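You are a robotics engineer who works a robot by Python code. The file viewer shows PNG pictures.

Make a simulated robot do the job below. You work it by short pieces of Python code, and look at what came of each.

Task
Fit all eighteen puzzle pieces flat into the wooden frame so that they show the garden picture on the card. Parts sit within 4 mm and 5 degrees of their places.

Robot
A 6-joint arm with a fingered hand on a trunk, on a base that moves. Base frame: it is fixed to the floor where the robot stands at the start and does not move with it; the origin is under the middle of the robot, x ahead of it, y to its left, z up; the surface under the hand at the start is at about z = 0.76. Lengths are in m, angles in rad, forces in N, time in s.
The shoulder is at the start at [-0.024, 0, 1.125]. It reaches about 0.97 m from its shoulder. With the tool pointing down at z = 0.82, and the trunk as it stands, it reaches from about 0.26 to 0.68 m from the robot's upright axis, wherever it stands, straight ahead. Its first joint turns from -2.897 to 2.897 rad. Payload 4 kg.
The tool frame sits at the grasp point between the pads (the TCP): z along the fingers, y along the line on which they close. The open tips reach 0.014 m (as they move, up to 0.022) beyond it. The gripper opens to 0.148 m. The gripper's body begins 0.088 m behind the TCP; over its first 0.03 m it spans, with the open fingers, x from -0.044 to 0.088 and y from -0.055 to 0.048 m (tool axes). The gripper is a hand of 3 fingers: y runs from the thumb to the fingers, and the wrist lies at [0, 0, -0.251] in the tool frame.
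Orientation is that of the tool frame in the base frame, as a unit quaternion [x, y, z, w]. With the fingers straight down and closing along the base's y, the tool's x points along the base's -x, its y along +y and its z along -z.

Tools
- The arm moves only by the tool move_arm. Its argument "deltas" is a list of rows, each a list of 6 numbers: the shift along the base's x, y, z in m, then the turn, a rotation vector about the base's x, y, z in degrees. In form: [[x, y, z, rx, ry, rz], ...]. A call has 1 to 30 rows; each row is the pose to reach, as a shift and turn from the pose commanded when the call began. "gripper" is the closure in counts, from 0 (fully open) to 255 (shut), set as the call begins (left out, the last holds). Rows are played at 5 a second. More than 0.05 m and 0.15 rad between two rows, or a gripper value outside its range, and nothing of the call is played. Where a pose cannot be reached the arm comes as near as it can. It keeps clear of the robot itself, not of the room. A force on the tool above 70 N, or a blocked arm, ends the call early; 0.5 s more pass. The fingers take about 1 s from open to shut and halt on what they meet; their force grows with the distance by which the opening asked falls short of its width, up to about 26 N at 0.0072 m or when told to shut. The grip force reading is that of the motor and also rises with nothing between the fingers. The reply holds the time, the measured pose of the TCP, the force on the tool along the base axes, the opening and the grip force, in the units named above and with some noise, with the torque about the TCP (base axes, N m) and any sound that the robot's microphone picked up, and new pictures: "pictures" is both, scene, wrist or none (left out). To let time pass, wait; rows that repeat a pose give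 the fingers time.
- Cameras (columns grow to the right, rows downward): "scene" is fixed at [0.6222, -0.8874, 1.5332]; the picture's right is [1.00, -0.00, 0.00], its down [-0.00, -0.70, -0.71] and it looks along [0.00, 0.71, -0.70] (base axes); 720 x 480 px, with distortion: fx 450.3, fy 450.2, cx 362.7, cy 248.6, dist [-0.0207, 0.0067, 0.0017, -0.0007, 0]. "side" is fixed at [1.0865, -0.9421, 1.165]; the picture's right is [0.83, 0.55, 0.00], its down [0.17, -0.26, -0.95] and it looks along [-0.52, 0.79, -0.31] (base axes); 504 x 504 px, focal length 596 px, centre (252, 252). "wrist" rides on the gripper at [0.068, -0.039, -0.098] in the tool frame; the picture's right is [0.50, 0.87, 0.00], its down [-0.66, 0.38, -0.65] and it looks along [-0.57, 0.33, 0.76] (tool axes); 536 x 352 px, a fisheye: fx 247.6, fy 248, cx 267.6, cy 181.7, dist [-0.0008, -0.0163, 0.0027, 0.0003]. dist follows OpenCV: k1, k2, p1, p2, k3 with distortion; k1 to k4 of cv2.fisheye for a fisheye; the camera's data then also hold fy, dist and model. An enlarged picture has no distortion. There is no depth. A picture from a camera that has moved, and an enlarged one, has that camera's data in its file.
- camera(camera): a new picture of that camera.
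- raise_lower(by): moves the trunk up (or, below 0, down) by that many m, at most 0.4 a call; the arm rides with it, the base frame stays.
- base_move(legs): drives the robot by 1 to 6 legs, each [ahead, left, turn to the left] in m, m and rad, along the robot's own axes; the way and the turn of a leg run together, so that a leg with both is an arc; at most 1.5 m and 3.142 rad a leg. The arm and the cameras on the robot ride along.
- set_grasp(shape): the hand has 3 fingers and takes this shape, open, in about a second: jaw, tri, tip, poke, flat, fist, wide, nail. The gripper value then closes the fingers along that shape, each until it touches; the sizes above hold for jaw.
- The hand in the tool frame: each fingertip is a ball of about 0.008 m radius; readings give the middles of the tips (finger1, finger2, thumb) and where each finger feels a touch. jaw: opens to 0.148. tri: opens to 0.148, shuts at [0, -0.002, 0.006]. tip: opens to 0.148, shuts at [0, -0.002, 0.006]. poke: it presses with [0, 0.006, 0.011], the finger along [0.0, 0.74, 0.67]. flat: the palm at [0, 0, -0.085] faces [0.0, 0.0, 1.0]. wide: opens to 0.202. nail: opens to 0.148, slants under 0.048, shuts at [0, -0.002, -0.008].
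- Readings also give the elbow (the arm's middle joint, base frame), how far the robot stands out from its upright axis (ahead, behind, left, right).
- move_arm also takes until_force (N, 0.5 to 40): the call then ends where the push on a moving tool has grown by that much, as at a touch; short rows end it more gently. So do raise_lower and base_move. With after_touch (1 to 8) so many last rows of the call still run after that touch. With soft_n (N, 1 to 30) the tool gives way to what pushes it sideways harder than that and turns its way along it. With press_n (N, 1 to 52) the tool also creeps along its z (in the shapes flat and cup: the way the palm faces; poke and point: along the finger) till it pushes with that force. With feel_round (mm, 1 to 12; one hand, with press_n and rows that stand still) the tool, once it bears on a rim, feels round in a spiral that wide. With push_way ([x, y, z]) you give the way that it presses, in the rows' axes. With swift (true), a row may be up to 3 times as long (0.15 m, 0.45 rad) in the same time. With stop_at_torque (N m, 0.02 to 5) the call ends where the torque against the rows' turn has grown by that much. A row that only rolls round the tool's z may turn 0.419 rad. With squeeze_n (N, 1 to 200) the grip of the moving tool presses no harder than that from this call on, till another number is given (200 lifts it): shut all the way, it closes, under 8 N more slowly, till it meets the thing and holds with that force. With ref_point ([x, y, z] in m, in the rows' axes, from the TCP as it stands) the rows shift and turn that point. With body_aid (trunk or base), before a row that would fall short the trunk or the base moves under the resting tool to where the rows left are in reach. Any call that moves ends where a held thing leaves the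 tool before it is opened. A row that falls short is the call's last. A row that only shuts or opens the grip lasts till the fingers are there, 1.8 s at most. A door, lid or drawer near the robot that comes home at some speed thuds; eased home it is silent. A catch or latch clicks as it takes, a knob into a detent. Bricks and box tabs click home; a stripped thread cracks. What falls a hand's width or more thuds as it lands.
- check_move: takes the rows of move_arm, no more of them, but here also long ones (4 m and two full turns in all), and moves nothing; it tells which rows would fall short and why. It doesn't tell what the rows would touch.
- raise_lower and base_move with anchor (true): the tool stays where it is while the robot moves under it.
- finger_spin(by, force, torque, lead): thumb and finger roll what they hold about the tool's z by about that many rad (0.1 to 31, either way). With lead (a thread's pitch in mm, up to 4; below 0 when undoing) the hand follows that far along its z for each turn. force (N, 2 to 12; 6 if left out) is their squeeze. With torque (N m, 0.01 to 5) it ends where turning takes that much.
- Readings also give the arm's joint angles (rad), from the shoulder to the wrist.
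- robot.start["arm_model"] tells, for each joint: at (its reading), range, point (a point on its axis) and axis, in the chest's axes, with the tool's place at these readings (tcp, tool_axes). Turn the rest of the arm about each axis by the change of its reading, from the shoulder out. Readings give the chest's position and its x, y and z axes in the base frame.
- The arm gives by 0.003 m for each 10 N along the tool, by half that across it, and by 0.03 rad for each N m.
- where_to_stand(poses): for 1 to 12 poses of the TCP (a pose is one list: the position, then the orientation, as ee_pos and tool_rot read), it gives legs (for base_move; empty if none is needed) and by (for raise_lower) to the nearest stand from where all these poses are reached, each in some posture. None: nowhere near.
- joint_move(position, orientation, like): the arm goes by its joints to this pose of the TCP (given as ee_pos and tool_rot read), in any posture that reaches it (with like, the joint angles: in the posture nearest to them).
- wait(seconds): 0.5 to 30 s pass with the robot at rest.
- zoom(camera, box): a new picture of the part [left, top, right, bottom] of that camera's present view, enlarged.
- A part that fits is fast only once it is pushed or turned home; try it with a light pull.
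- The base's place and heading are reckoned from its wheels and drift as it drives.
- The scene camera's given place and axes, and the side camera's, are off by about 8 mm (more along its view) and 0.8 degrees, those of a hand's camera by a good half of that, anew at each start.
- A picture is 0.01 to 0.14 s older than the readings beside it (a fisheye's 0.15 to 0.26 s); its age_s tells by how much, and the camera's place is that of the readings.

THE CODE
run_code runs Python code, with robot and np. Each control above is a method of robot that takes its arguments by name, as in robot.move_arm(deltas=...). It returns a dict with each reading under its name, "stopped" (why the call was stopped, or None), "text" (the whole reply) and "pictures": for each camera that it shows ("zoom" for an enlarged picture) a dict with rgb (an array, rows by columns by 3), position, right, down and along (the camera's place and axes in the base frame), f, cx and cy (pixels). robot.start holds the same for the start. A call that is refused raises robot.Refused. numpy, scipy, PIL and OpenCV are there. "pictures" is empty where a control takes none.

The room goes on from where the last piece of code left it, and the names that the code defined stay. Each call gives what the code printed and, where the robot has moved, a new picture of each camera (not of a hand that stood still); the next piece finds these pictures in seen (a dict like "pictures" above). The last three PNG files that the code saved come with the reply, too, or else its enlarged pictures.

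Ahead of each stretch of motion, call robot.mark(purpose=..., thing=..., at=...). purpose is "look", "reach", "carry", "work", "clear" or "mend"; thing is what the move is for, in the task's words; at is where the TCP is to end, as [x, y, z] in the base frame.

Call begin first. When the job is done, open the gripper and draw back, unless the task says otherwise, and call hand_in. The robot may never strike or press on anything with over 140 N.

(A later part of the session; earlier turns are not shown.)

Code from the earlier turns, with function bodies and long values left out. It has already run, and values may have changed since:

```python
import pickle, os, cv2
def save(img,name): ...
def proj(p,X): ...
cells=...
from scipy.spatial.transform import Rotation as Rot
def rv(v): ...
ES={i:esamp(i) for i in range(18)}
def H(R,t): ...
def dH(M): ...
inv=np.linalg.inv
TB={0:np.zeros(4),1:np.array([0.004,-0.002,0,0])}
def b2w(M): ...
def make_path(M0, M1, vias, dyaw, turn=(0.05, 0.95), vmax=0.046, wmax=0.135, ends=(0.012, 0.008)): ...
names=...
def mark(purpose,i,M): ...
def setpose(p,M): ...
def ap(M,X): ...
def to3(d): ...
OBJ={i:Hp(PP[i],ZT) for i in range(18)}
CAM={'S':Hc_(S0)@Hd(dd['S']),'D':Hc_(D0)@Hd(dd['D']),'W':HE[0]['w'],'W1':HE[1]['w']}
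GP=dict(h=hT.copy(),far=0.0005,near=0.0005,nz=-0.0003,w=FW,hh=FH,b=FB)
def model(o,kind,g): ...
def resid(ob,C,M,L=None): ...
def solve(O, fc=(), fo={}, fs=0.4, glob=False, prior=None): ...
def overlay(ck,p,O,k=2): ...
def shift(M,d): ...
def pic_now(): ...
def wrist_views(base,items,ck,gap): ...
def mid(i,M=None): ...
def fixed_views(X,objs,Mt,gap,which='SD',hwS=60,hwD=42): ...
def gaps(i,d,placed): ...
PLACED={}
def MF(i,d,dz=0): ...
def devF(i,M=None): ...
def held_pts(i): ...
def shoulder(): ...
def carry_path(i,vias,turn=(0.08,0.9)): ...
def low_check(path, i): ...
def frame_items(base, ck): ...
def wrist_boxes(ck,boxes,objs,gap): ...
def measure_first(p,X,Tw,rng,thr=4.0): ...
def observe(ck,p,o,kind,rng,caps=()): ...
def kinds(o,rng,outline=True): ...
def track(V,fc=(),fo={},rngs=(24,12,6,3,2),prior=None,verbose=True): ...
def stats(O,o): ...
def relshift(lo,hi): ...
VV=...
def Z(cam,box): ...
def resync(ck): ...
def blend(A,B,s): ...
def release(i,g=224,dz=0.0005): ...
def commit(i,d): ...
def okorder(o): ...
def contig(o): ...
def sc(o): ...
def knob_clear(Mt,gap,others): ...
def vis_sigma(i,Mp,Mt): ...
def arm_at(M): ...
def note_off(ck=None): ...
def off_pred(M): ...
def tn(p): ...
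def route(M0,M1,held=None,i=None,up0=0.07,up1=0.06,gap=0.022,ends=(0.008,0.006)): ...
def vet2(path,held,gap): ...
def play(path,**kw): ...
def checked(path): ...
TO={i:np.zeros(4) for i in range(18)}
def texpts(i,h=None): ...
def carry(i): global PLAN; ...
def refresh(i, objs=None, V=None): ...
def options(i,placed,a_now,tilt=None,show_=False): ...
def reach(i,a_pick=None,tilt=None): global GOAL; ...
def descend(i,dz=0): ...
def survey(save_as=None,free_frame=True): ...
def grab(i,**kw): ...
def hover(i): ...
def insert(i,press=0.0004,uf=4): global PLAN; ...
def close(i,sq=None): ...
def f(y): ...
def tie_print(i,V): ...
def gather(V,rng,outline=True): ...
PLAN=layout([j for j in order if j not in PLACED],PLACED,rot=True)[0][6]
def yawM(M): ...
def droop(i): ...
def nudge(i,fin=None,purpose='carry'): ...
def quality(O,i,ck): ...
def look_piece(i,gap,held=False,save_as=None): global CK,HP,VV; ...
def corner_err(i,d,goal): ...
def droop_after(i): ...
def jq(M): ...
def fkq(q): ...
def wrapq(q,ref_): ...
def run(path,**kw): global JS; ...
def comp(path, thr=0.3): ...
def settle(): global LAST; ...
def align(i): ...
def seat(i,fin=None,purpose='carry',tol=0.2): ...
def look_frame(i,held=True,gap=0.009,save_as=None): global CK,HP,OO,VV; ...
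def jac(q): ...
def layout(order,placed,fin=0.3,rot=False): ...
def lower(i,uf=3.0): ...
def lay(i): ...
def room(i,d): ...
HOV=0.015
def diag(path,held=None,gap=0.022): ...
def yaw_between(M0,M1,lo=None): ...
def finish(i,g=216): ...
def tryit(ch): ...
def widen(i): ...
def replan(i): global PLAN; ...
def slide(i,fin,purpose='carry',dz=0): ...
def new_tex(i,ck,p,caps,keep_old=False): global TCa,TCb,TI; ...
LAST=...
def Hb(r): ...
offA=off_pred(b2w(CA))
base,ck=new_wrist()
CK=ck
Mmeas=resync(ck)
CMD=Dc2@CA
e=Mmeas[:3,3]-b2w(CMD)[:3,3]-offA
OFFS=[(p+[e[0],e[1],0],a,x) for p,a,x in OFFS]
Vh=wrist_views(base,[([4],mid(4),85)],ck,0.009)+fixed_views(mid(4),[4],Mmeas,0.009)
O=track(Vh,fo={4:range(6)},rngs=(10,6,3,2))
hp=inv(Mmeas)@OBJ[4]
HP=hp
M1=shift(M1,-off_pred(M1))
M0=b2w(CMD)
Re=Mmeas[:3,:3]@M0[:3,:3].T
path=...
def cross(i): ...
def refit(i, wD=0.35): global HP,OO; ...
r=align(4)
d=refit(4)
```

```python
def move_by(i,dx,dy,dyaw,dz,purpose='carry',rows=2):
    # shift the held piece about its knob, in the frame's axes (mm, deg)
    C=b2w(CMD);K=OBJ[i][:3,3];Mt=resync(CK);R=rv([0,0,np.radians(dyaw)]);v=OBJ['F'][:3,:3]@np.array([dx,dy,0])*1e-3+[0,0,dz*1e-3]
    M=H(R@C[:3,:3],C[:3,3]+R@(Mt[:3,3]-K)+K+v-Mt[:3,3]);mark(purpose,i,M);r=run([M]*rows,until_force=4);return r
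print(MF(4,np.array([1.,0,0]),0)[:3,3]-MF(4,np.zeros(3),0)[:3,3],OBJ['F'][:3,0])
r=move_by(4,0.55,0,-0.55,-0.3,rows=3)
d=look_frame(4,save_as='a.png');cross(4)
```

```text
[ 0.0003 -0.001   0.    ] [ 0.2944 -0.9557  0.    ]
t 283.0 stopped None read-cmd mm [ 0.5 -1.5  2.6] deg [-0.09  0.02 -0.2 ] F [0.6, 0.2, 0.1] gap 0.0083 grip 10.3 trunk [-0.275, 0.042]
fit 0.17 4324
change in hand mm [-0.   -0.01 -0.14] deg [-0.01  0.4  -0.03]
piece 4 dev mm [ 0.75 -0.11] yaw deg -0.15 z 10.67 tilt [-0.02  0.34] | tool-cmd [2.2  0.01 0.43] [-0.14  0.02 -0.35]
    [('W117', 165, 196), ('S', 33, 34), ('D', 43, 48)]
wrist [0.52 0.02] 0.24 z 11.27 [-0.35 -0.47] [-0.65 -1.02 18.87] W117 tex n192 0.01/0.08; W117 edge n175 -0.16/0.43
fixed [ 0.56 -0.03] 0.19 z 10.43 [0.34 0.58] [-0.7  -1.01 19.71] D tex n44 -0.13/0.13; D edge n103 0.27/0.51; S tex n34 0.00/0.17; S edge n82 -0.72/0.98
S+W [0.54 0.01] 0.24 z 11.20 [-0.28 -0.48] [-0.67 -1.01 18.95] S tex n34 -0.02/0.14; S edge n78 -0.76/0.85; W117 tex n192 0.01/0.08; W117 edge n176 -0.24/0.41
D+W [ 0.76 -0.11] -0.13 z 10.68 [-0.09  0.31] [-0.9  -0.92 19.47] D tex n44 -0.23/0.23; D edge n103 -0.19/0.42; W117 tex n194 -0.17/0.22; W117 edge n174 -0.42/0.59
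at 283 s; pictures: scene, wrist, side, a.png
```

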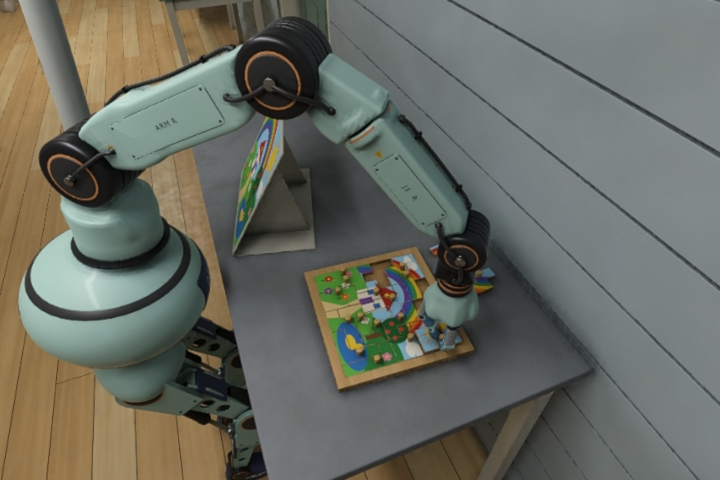

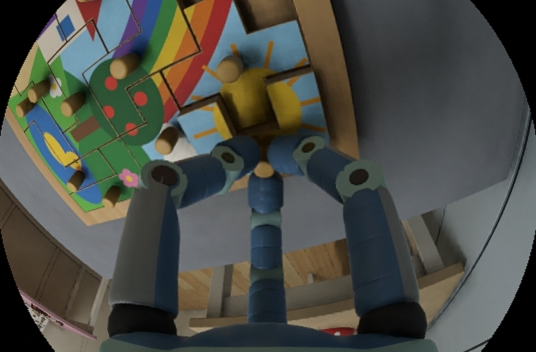

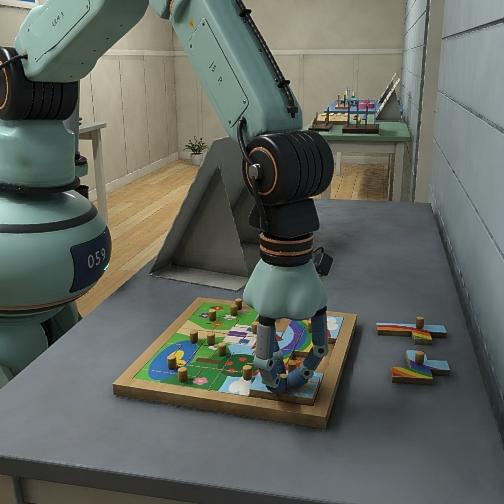

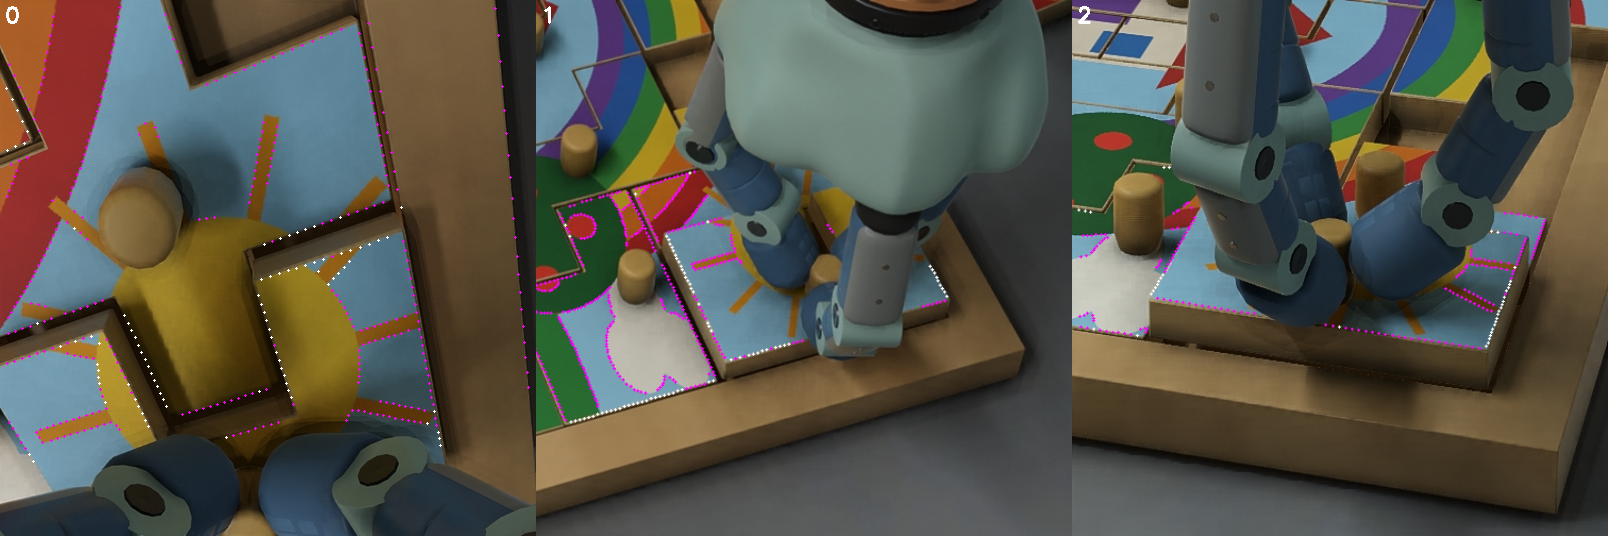

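```python
d,z,t=devF(4);PLAN['ins']=d+[-0.08,0.08,0];PLAN['fin']=d+[-0.25,0.15,0]
r=lower(4);cross(4)
```

```text
t 284.6 stopped None read-cmd mm [-0.6 -2.3  0.6] deg [-0.09  0.02 -0.2 ] F [0.0, 0.2, -0.1] gap 0.0083 grip 9.7 trunk [-0.275, 0.042]
fit 0.17 4334
change in hand mm [ 0.12 -0.02 -0.29] deg [-0.19  0.13 -0.1 ]
piece 4 dev mm [0.17 0.02] yaw deg -0.26 z 0.90 tilt [0.1  0.53] | tool-cmd [2.06 0.44 1.34] [-0.15  0.02 -0.36]
    [('W118', 153, 196), ('S', 34, 34), ('D', 45, 49)]
lowered {(15, 'L'): 0.26, (15, 'D'): 0.36, ('F', 'U'): 0.82, ('F', 'R'): 0.71, (0, 'D'): 1.06, (15, 'U'): 0.48}
wrist [-0.22  0.21] 0.25 z 1.86 [-0.34 -0.54] [-0.6  -1.03 18.79] W118 tex n192 -0.00/0.08; W118 edge n173 -0.13/0.38
fixed [0.01 0.19] 0.16 z 0.61 [0.51 0.74] [-0.76 -0.85 20.05] D tex n45 -0.03/0.06; D edge n104 -0.43/0.71; S tex n34 0.03/0.13; S edge n81 -0.88/0.90
S+W [-0.14  0.2 ] 0.28 z 1.71 [-0.36 -0.58] [-0.66 -0.98 18.95] S tex n34 0.22/0.32; S edge n71 -0.65/0.94; W118 tex n192 -0.01/0.07; W118 edge n173 -0.35/0.59
D+W [0.14 0.02] -0.31 z 0.94 [0.13 0.62] [-0.98 -0.87 19.72] D tex n45 -0.06/0.10; D edge n97 -0.71/0.83; W118 tex n194 -0.31/0.33; W118 edge n171 -0.58/0.74
at 285 s; pictures: scene, wrist, side, a.png
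```

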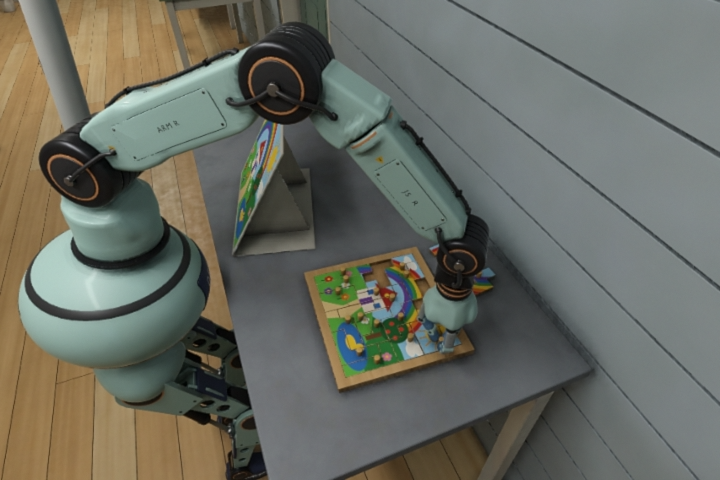

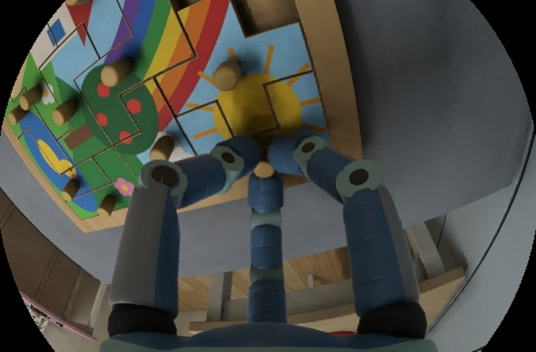

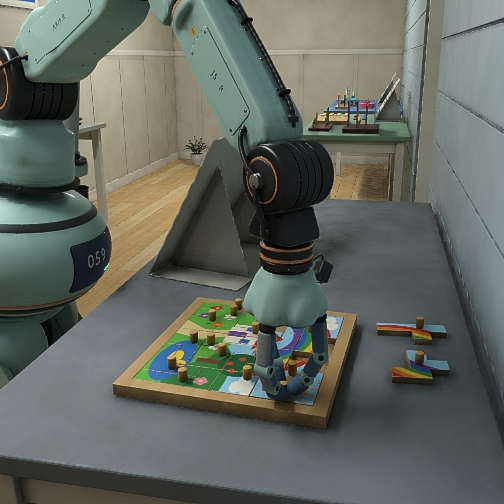

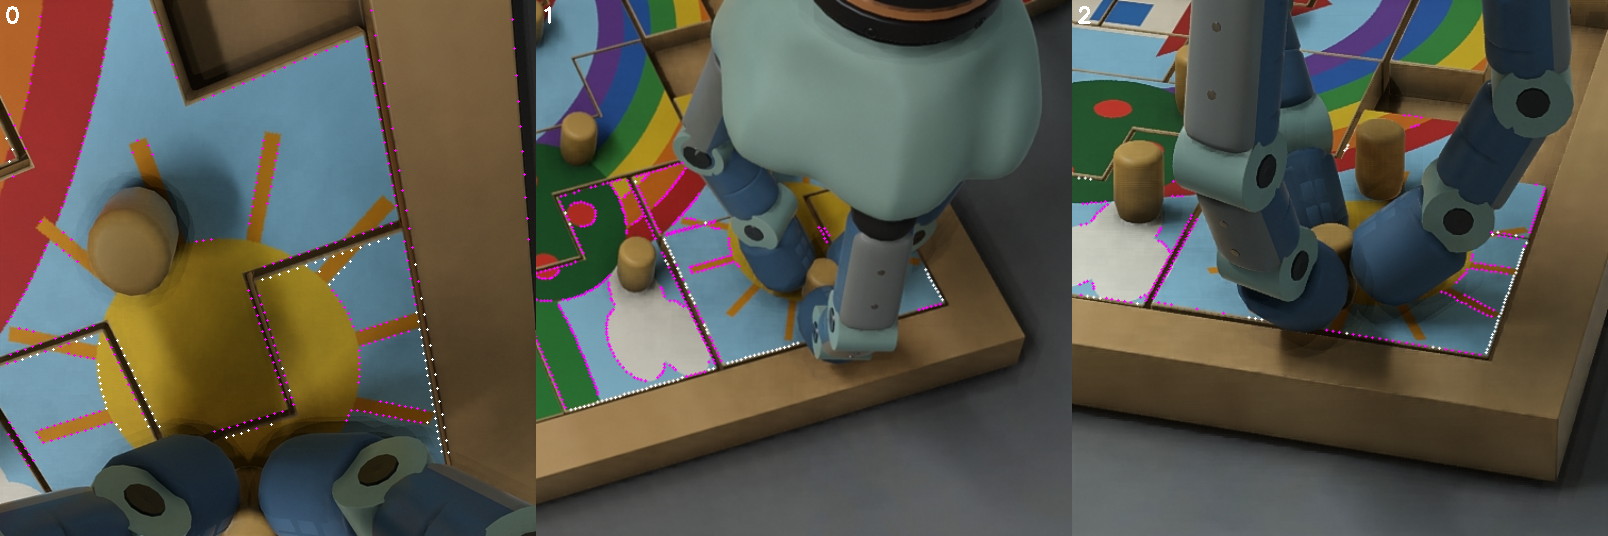

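```python
ok=finish(4);cross(4)
for j in(13,14):
    print(j,cells[j],names[j],len(texpts(j)[0]),(TO[j]*1000).round(2))
    for o in options(j,list(PLACED)+[4],LAST['joint angles'][6])[:5]:print(np.round(o,3))
```

```text
t 285.6 stopped None read-cmd mm [-0.6 -2.3  0.8] deg [-0.09  0.02 -0.2 ] F [0.3, 0.1, -0.3] gap 0.023 grip 0.1 trunk [-0.275, 0.042]
hp z 19.8 None
fit 0.17 4125
piece 4 dev mm [ 0.07 -0.13] yaw deg -0.17 z 0.07 tilt [ 0.41 -0.04] | tool-cmd [2.04 0.38 1.42] [-0.15  0.   -0.37]
    [('W119', 96, 136), ('S', 20, 21), ('D', 18, 24)]
LAID 4 [ 0.07 -0.13] -0.17 {(15, 'L'): 0.21, (15, 'D'): 0.17, ('F', 'U'): 1.04, ('F', 'R'): 0.87, (0, 'D'): 0.93, (15, 'U'): 0.7}
wrist [-0.22  0.01] 0.27 z 0.96 [-0.15 -1.06] [-0.69 -1.18 19.77] W119 tex n129 0.01/0.12; W119 edge n169 -0.20/0.58
fixed [-0.11 -0.03] 0.11 z -0.12 [0.44 0.12] [-0.8  -1.1  20.86] D tex n19 -0.04/0.07; D edge n92 -0.55/0.63; S tex n21 0.00/0.19; S edge n78 -0.79/0.81
S+W [-0.18 -0.  ] 0.27 z 0.71 [ 0.19 -1.09] [-0.73 -1.15 20.03] S tex n21 0.12/0.20; S edge n73 -0.84/0.93; W119 tex n129 0.00/0.14; W119 edge n169 -0.31/0.65
D+W [ 0.06 -0.13] -0.19 z 0.10 [0.41 0.01] [-0.98 -1.04 20.63] D tex n19 -0.04/0.08; D edge n93 -0.27/0.65; W119 tex n129 -0.20/0.23; W119 edge n168 -0.48/0.55
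13 [(5, 0), (4, 0), (3, 0), (6, 0), (5, 1)] Y piece with the rainbow top 157 [-0.31 -0.03  0.89  0.  ]
[ 1.319  0.    99.734  0.114 33.353  0.109  0.032  0.232  1.638 27.224 96.738]
[  1.354  70.    169.734   0.103  14.679   0.109   0.032  -0.99    0.416  97.215  96.736]
[  1.362 350.     89.734   0.119  29.391   0.109   0.032   0.406   1.812  17.225  96.739]
[  1.4    50.    149.734   0.117  14.505   0.109   0.032  -0.641   0.765  77.217  96.735]
[  1.429  80.    179.734   0.105  17.151   0.109   0.032  -1.164   0.241 107.215  96.737]
14 [(1, 3), (0, 2), (0, 3), (2, 3), (1, 4)] F piece with the rainbow 146 [ 0.03  0.08 -0.95  0.  ]
[  2.068 320.    148.423   0.131  12.999   0.121   0.038  -0.798   2.485  76.419 185.436]
[  2.141   0.    188.423   0.119  20.278   0.121   0.038  -1.496   1.786 116.417 185.429]
[  2.149 330.    158.423   0.138  16.799   0.121   0.038  -0.972   2.31   86.418 185.433]
[  2.149  10.    198.423   0.113  16.831   0.121   0.038  -1.67    1.612 126.417 185.429]
[  2.177 340.    168.423   0.135  21.109   0.121   0.038  -1.147   2.136  96.418 185.431]
at 286 s; pictures: scene, wrist, side, a.png
```

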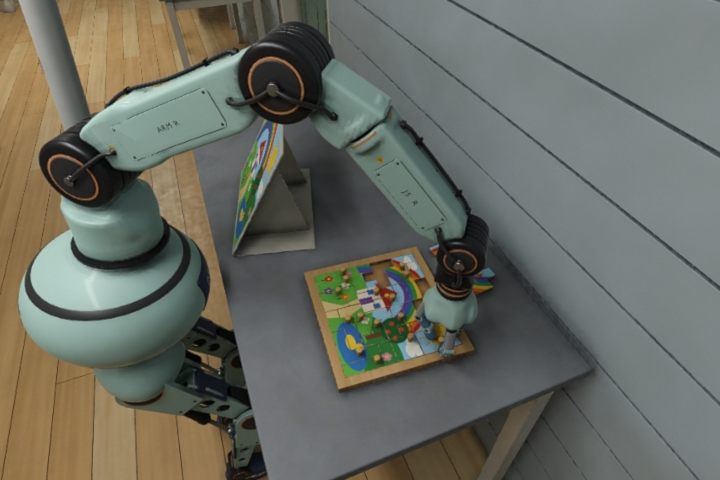

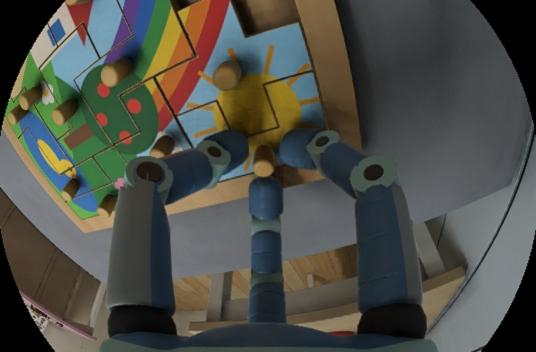

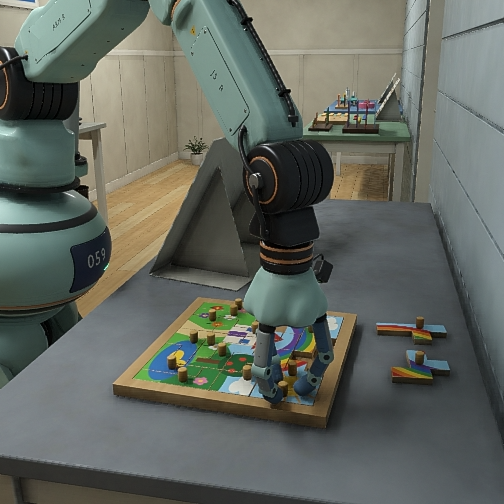

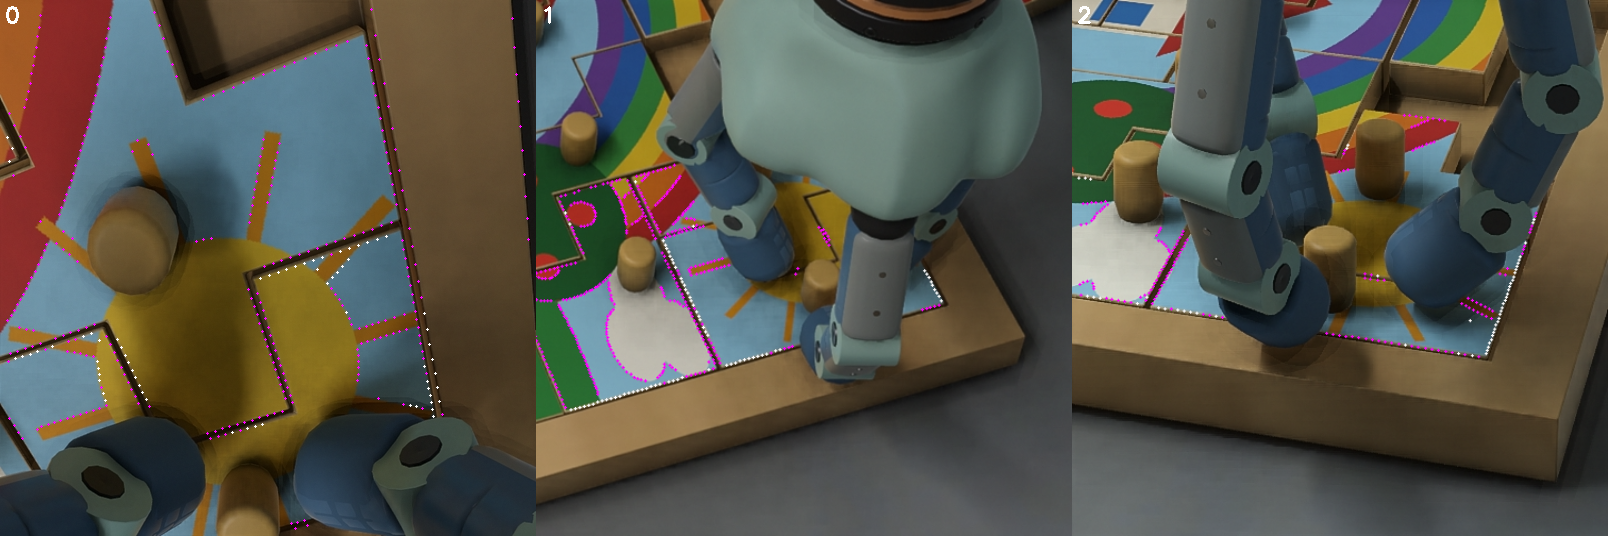

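```python
grab(13,a_pick=169.7);survey()
```

```text
route rows 17 easel 0.121 wall 0.034 turn 101
t 289.5 stopped None read-cmd mm [-0.3 -3.2  2.3] deg [ 0.11 -0.02 -0.08] F [0.6, 0.0, 0.3] gap 0.0233 grip 0.0 trunk [-0.275, 0.042]
knob in tool mm [-0.76 -0.93 41.91] | (np.int64(97), 97) W120 tex n97 -0.04/0.08; W120 edge n115 0.23/0.50 | tool-cmd [1.1 1.1 2.1]
down by picture -23.1 by model -22.0
t 290.8 stopped None read-cmd mm [ 0.3 -3.3  1.2] deg [ 0.11 -0.02 -0.08] F [-0.3, 0.0, 0.0] gap 0.0233 grip 0.0 trunk [-0.275, 0.042]
t 291.9 stopped None read-cmd mm [ 0.3 -3.3  1.3] deg [ 0.11 -0.02 -0.08] F [-0.8, 0.0, 0.1] gap 0.0083 grip 10.3 trunk [-0.275, 0.042]
[[0.0048, 0.0036, 0.0071], [-0.0057, 0.0028, 0.0055], [-0.0002, -0.0063, 0.0061]] [[0.0106, 0.0064, 0.0069], [-0.011, 0.006, 0.0053], [-0.0002, -0.0119, 0.0069]]
moved by the grip mm [ 0.89 -0.97  0.32] deg [ 0.77 -0.06 -0.63]
knob in tool mm [-0.92  0.13 19.4 ] | (np.int64(53), 84) D tex n134 -0.04/0.10; D edge n154 0.14/0.37; S tex n128 0.09/0.19; S edge n147 0.13/0.27; W121 tex n83 -0.18/0.19; W121 edge n76 0.50/0.68 | tool-cmd [1.5 0.8 1.9]
frame moved [-0.05 -0.03  0.07]
  3: 0.43 -0.65 0.14°  ;  2: 0.62 -0.32 0.14°  ;  6: 0.09 -0.88 -0.18°  ;  16: 0.14 -0.61 0.24°  ;  8: -0.09 -0.46 0.25°  ;  1: -0.32 -0.63 0.07°  ;  0: 0.20 -0.65 0.20°  ;  15: 0.10 0.01 0.34°  ;  7: 0.06 -0.37 0.11°  ;  5: -0.61 0.00 -0.06°  ;  17: -1.00 0.48 0.09°  ;  9: -0.95 -0.67 0.02°  ;  10: -0.31 -0.89 -0.05°  ;  11: -1.49 -0.85 -0.09°  ;  12: -0.62 -1.22 -0.32°  ;  4: 0.14 -0.22 -0.19°  ;
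at 292 s; pictures: scene, wrist, side, a.png, b.png
```

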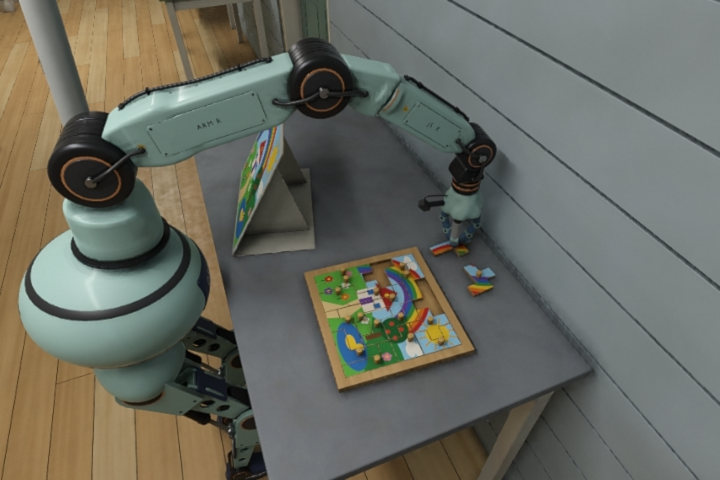

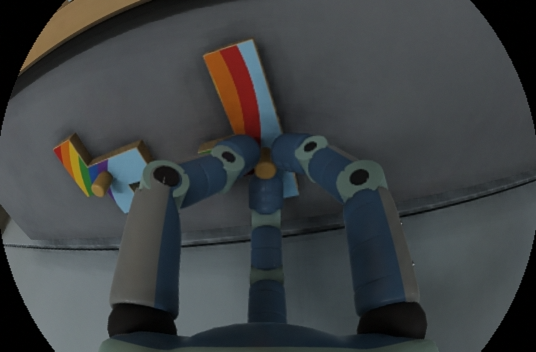

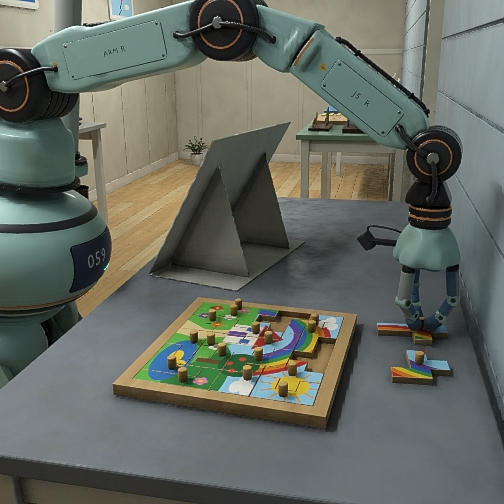

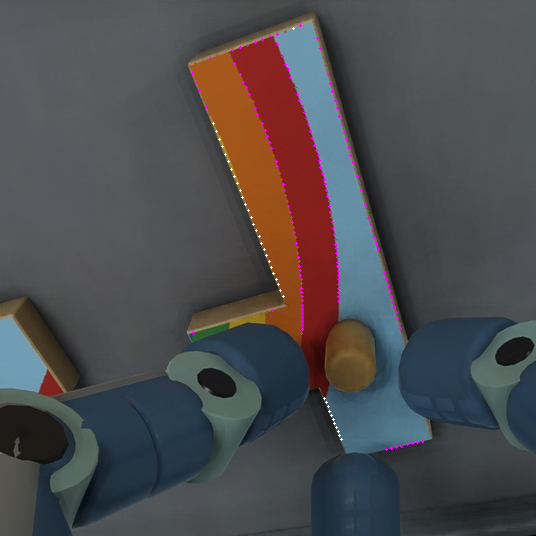

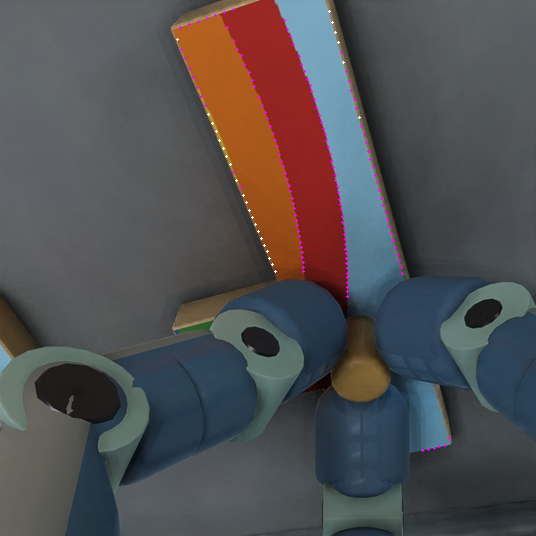

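```python
hover(13);cross(13)
```

```text
plan {'fin': array([-0.074 ,  0.5187, -0.    ]), 'ins': array([-0.4776,  0.3619, -0.0025]), 'c': np.float64(0.3751805496824411)}
route rows 17 easel 0.117 wall 0.034 turn -100
over knobs 9.000
t 295.7 stopped None read-cmd mm [ 0.4 -2.6  1.2] deg [-0.09 -0.29 -0.04] F [-0.5, -0.1, -0.1] gap 0.0081 grip 7.3 trunk [-0.275, 0.042]
fit 0.13 6340
change in hand mm [0.07 0.04 1.17] deg [-0.26 -1.37 -1.42]
piece 13 dev mm [-1.19  1.16] yaw deg -1.67 z 16.53 tilt [-1.51  0.06] | tool-cmd [2.59 0.65 1.34] [-0.07 -0.26 -0.1 ]
    [('W122', 152, 153), ('S', 53, 53), ('D', 34, 46)]
{(17, 'L'): -0.8, (17, 'D'): 1.52, ('F', 'U'): -2.03, (15, 'R'): 1.22, (15, 'D'): 0.66, (1, 'D'): 2.0}
wrist [-1.13  1.15] -1.60 z 16.34 [-1.77  0.17] [-1.    0.23 18.42] W122 tex n153 -0.06/0.16; W122 edge n145 0.18/0.43
fixed [-1.17  1.1 ] -1.49 z 16.64 [-1.33 -0.13] [-1.01  0.17 18.12] D tex n47 -0.02/0.05; D edge n99 0.07/0.44; S tex n53 -0.01/0.06; S edge n101 0.08/0.18
S+W [-1.15  1.14] -1.63 z 16.40 [-1.73  0.26] [-1.    0.22 18.36] S tex n53 0.03/0.08; S edge n102 -0.08/0.17; W122 tex n152 -0.06/0.15; W122 edge n145 0.23/0.47
D+W [-1.2   1.16] -1.69 z 16.57 [-1.45 -0.03] [-0.95  0.19 18.19] D tex n44 -0.06/0.15; D edge n100 -0.02/0.35; W122 tex n152 -0.03/0.12; W122 edge n145 0.28/0.61
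at 296 s; pictures: scene, wrist, side, a.png
```

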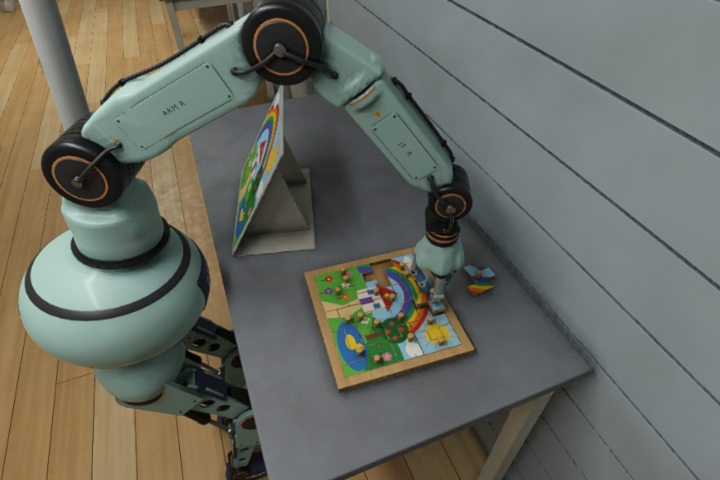

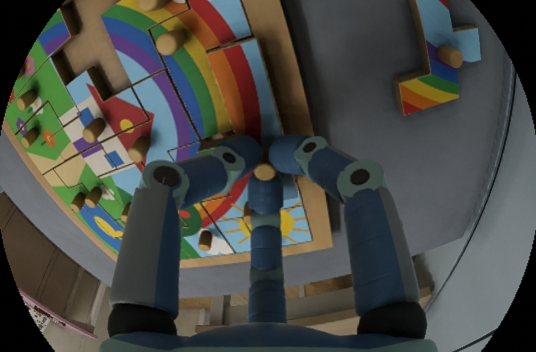

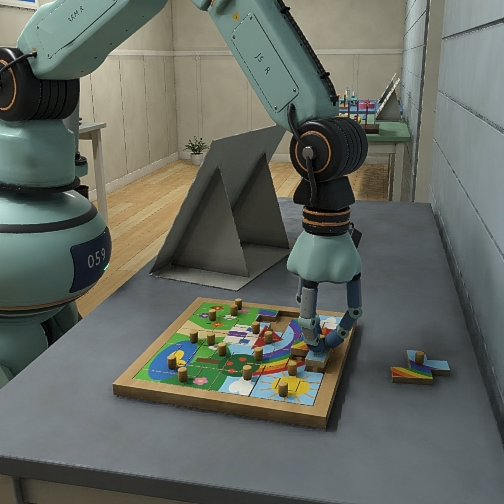

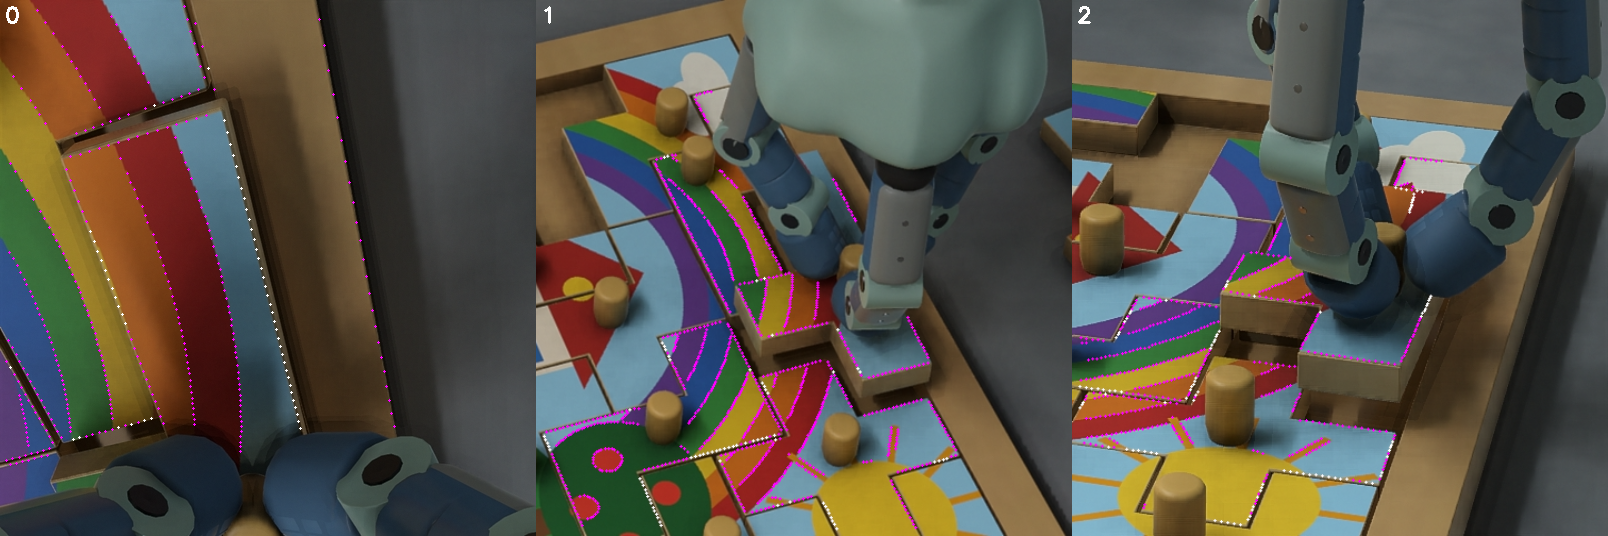

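```python
replan(13);PLAN['ins']=np.array([-0.55,0.45,-0.0015]);PLAN['fin']=np.array([-0.4,0.35,-0.001]);print(gaps(13,PLAN['ins'],PLACED),droop(13),droop_after(13))
r=align(13);cross(13)
```

```text
{(17, 'L'): 0.9, (17, 'D'): 0.45, ('F', 'U'): 0.47, (15, 'R'): 0.93, (15, 'D'): 1.02, (1, 'D'): 1.65} (np.float64(0.0017211002674979436), np.float64(0.001033827520855568)) 0.0017211002674979436
t 297.1 stopped None read-cmd mm [ 0.5 -2.   0.5] deg [-0.14 -0.19 -0.13] F [0.7, -0.7, 0.5] gap 0.008 grip 6.6 trunk [-0.275, 0.042]
fit 0.14 6287
change in hand mm [-0.15 -0.03 -0.03] deg [0.11 0.66 0.58]
piece 13 dev mm [-0.6   0.12] yaw deg 0.27 z 12.82 tilt [-0.86 -0.09] | tool-cmd [2.37 0.34 0.97] [-0.07 -0.27 -0.34]
    [('W123', 155, 156), ('S', 53, 53), ('D', 48, 50)]
aligned {(17, 'L'): 0.95, (17, 'D'): -0.1, ('F', 'U'): 0.72, (15, 'R'): 1.04, (15, 'D'): 0.92, (1, 'D'): 1.29}
wrist [-0.53  0.15] 0.40 z 12.58 [-1.16  0.13] [-0.9   0.13 18.5 ] W123 tex n156 -0.07/0.15; W123 edge n145 0.18/0.36
fixed [-0.47  0.07] 0.15 z 12.91 [-0.86 -0.27] [-1.    0.12 18.17] D tex n48 -0.03/0.04; D edge n97 0.10/0.40; S tex n53 0.00/0.06; S edge n103 0.07/0.21
S+W [-0.6   0.13] 0.30 z 12.75 [-0.84 -0.34] [-0.86  0.08 18.33] S tex n53 0.06/0.08; S edge n104 0.06/0.24; W123 tex n156 -0.07/0.13; W123 edge n144 0.25/0.59
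D+W [-0.59  0.13] 0.29 z 12.81 [-0.92 -0.04] [-0.87  0.08 18.27] D tex n48 0.00/0.04; D edge n98 0.28/0.55; W123 tex n155 -0.07/0.11; W123 edge n146 0.31/0.59
at 298 s; pictures: scene, wrist, side, a.png
```

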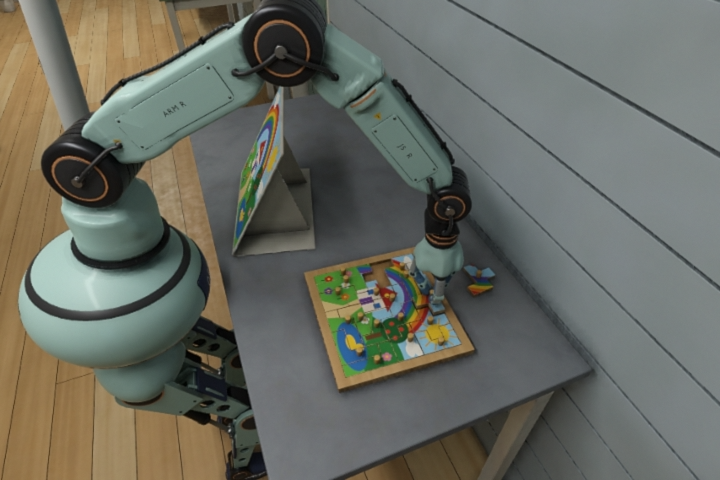

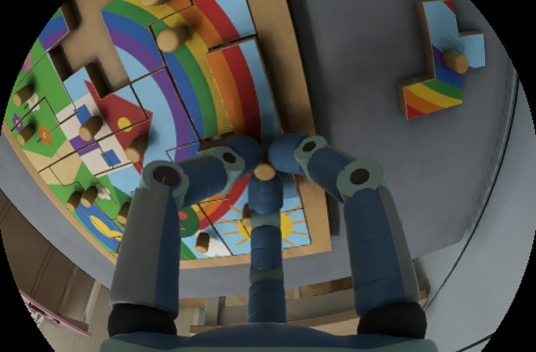

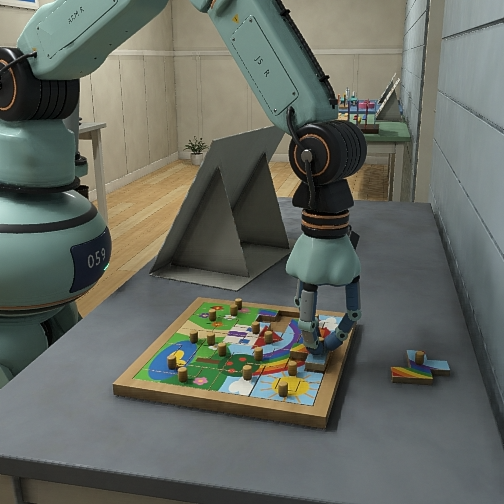

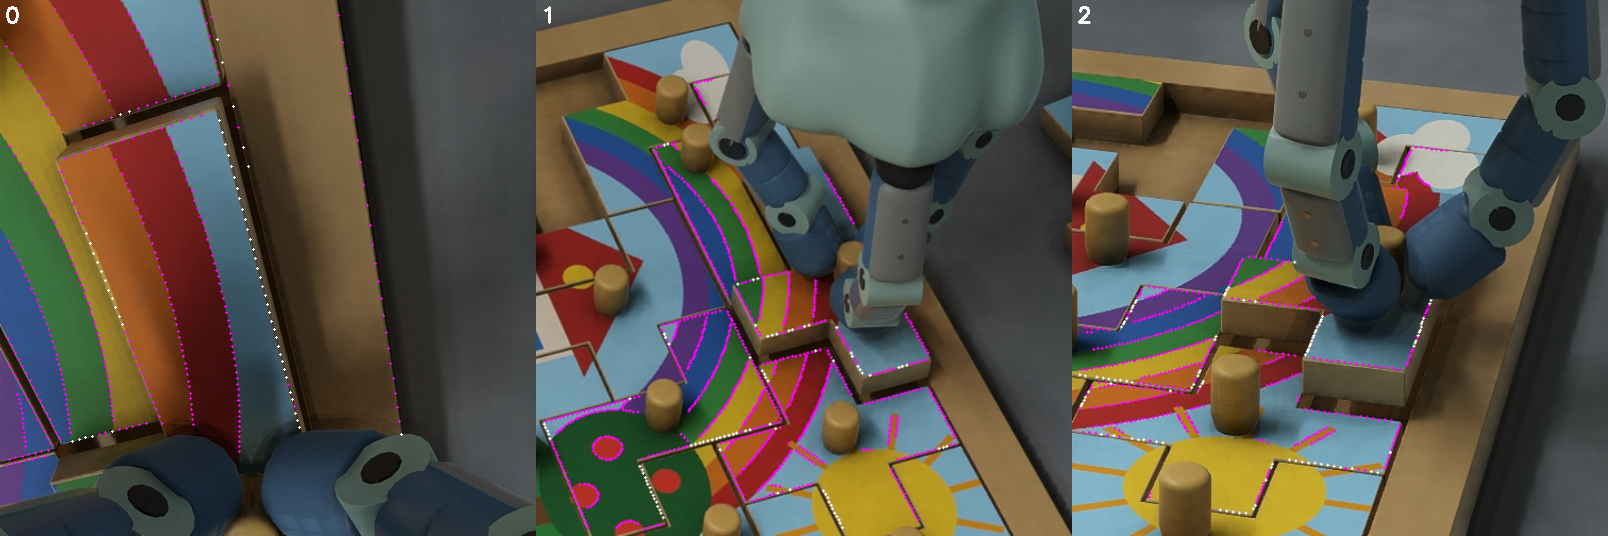

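```python
def edge_res(i,O):
    U,N=ES[i]
    for ck_ in sorted({x['ck'] for x in O}):
        acc={}
        for x in O:
            if x['o']==i and x['kind']=='edge' and x['ck']==ck_:
                e=resid(x,CAM[ck_],OBJ[i]);Ls=x['L']+to3(N[x['idx']])*1e-4;s=(resid(x,CAM[ck_],OBJ[i],Ls)-e)/0.1
                for m,k in enumerate(x['idx']):
                    n=N[k];key=(int(n[0]),int(n[1]),round(float(U[k]@n),1));acc.setdefault(key,[]).append(-e[m]/s[m])
        print(i,ck_,{k:'%.2f(%d)'%(np.median(v),len(v)) for k,v in acc.items() if len(v)>4})
edge_res(13,OO);edge_res(17,OO);edge_res(15,OO)
X=ap(OBJ[13],np.array([[-0.055,0,-0.005]]))[0];q=proj(setpose(pic_now(),CAM[CK]),X)[0];hw=45
p=Z('wrist',[round(q[0]-hw),round(max(q[1]-hw,0)),round(q[0]+hw),round(max(q[1]-hw,0)+2*hw)]);im=cv2.resize(p['rgb'],None,fx=2,fy=2,interpolation=cv2.INTER_CUBIC);pc=setpose(p,CAM[CK])
for j,col,zs in((13,(255,0,255),(0,-0.01)),(17,(0,255,255),(0,))):
    for z_ in zs:
        L=to3(ES[j][0]*0.026-ES[j][1]*0.00028);L[:,2]=z_
        for a in proj(pc,ap(OBJ[j],L)):cv2.circle(im,(int(a[0]*2+1),int(a[1]*2+1)),1,col,-1)
L=model('F','in',GP)[0]
for a in proj(pc,ap(OBJ['F'],L)):
    if np.abs(a).max()<2000:cv2.circle(im,(int(a[0]*2+1),int(a[1]*2+1)),1,(0,255,0),-1)
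save(im,'a.png')
```

```text
13 D {(0, -1, 0.5): '-0.19(25)', (1, 0, 1.5): '0.02(15)', (0, 1, 0.5): '0.31(15)', (1, 0, 0.5): '-0.28(15)', (0, 1, 1.5): '-0.08(15)', (-1, 0, 0.5): '-0.11(9)'}
13 S {(0, -1, 0.5): '0.02(30)', (1, 0, 1.5): '-0.01(15)', (0, 1, 0.5): '0.15(15)', (1, 0, 0.5): '-0.36(15)', (0, 1, 1.5): '-0.02(15)', (-1, 0, 0.5): '0.05(13)'}
13 W123 {(0, -1, 0.5): '-0.16(48)', (0, 1, 0.5): '-0.06(60)', (-1, 0, 2.5): '-0.00(29)', (1, 0, 1.5): '-0.11(8)'}
17 D {(0, 1, 0.5): '-0.11(15)', (0, 1, -0.5): '0.07(15)', (-1, 0, 1.5): '-0.29(7)'}
17 S {(0, 1, 0.5): '-0.13(48)', (-1, 0, 0.5): '0.39(6)', (0, 1, -0.5): '0.21(7)', (-1, 0, 1.5): '-0.12(5)'}
17 W123 {(0, -1, 1.5): '-0.01(23)', (1, 0, 0.5): '0.00(28)', (1, 0, 2.5): '0.16(24)', (0, 1, 0.5): '-0.09(62)', (-1, 0, 0.5): '-0.05(24)'}
15 D {(0, -1, 0.5): '0.19(17)', (-1, 0, 0.5): '0.01(30)', (0, -1, 1.5): '0.20(15)', (1, 0, 0.5): '0.38(28)', (1, 0, 1.5): '0.68(5)', (0, 1, 0.5): '-0.22(6)', (0, 1, 1.5): '0.23(9)', (-1, 0, 1.5): '0.10(7)'}
15 S {(0, -1, 0.5): '0.00(29)', (-1, 0, 0.5): '0.25(30)', (0, -1, 1.5): '0.11(15)', (1, 0, 0.5): '0.26(29)', (0, 1, 0.5): '0.52(26)', (0, 1, 1.5): '-0.17(15)', (-1, 0, 1.5): '0.30(15)'}
15 W123 {(1, 0, 0.5): '-0.46(42)', (0, 1, 1.5): '0.17(18)', (0, -1, 1.5): '0.12(12)'}
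at 298 s; pictures: a.png
```

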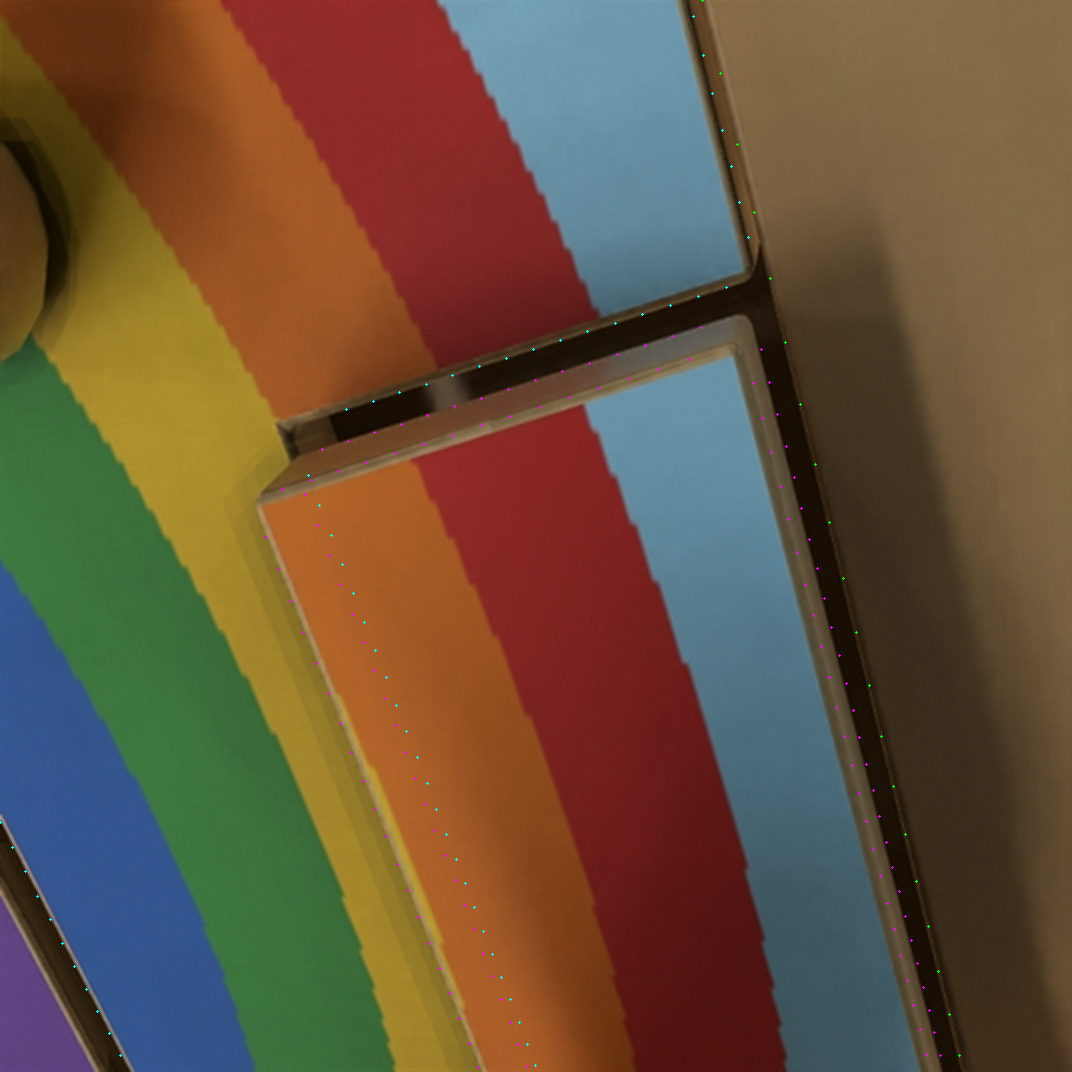

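```python
r=move_by(13,0.05,0.4,-0.35,-0.9,rows=3)
d=look_frame(13,save_as='a.png');print(gaps(13,d,PLACED));cross(13)
```

```text
t 298.4 stopped None read-cmd mm [ 0.1 -2.1  1.6] deg [-0.14 -0.19  0.22] F [-0.4, 0.0, 1.1] gap 0.0081 grip 6.6 trunk [-0.275, 0.042]
fit 0.14 6281
change in hand mm [ 0.14  0.02 -0.04] deg [-0.08  0.27 -0.96]
piece 13 dev mm [-0.46  0.16] yaw deg -0.71 z 12.86 tilt [-0.59 -0.02] | tool-cmd [1.98 0.28 1.95] [-0.08 -0.27  0.  ]
    [('W124', 150, 151), ('S', 52, 52), ('D', 50, 51)]
{(17, 'L'): 0.57, (17, 'D'): 0.31, ('F', 'U'): 0.06, (15, 'R'): 0.68, (15, 'D'): 0.31, (1, 'D'): 1.21}
wrist [-0.4   0.18] -0.59 z 12.66 [-0.87  0.28] [-0.98  0.25 18.5 ] W124 tex n151 -0.07/0.15; W124 edge n144 0.18/0.42
fixed [-0.38  0.12] -0.79 z 12.93 [-0.55 -0.15] [-1.04  0.22 18.23] D tex n50 -0.03/0.04; D edge n100 0.12/0.43; S tex n54 -0.01/0.08; S edge n102 0.05/0.19
S+W [-0.46  0.17] -0.68 z 12.81 [-0.6  -0.13] [-0.95  0.2  18.35] S tex n54 0.05/0.08; S edge n103 -0.00/0.19; W124 tex n151 -0.08/0.12; W124 edge n143 0.22/0.59
D+W [-0.45  0.17] -0.69 z 12.86 [-0.63  0.02] [-0.95  0.2  18.3 ] D tex n50 -0.00/0.03; D edge n99 0.16/0.56; W124 tex n150 -0.08/0.12; W124 edge n143 0.28/0.52
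at 298 s; pictures: scene, wrist, side, a.png
```

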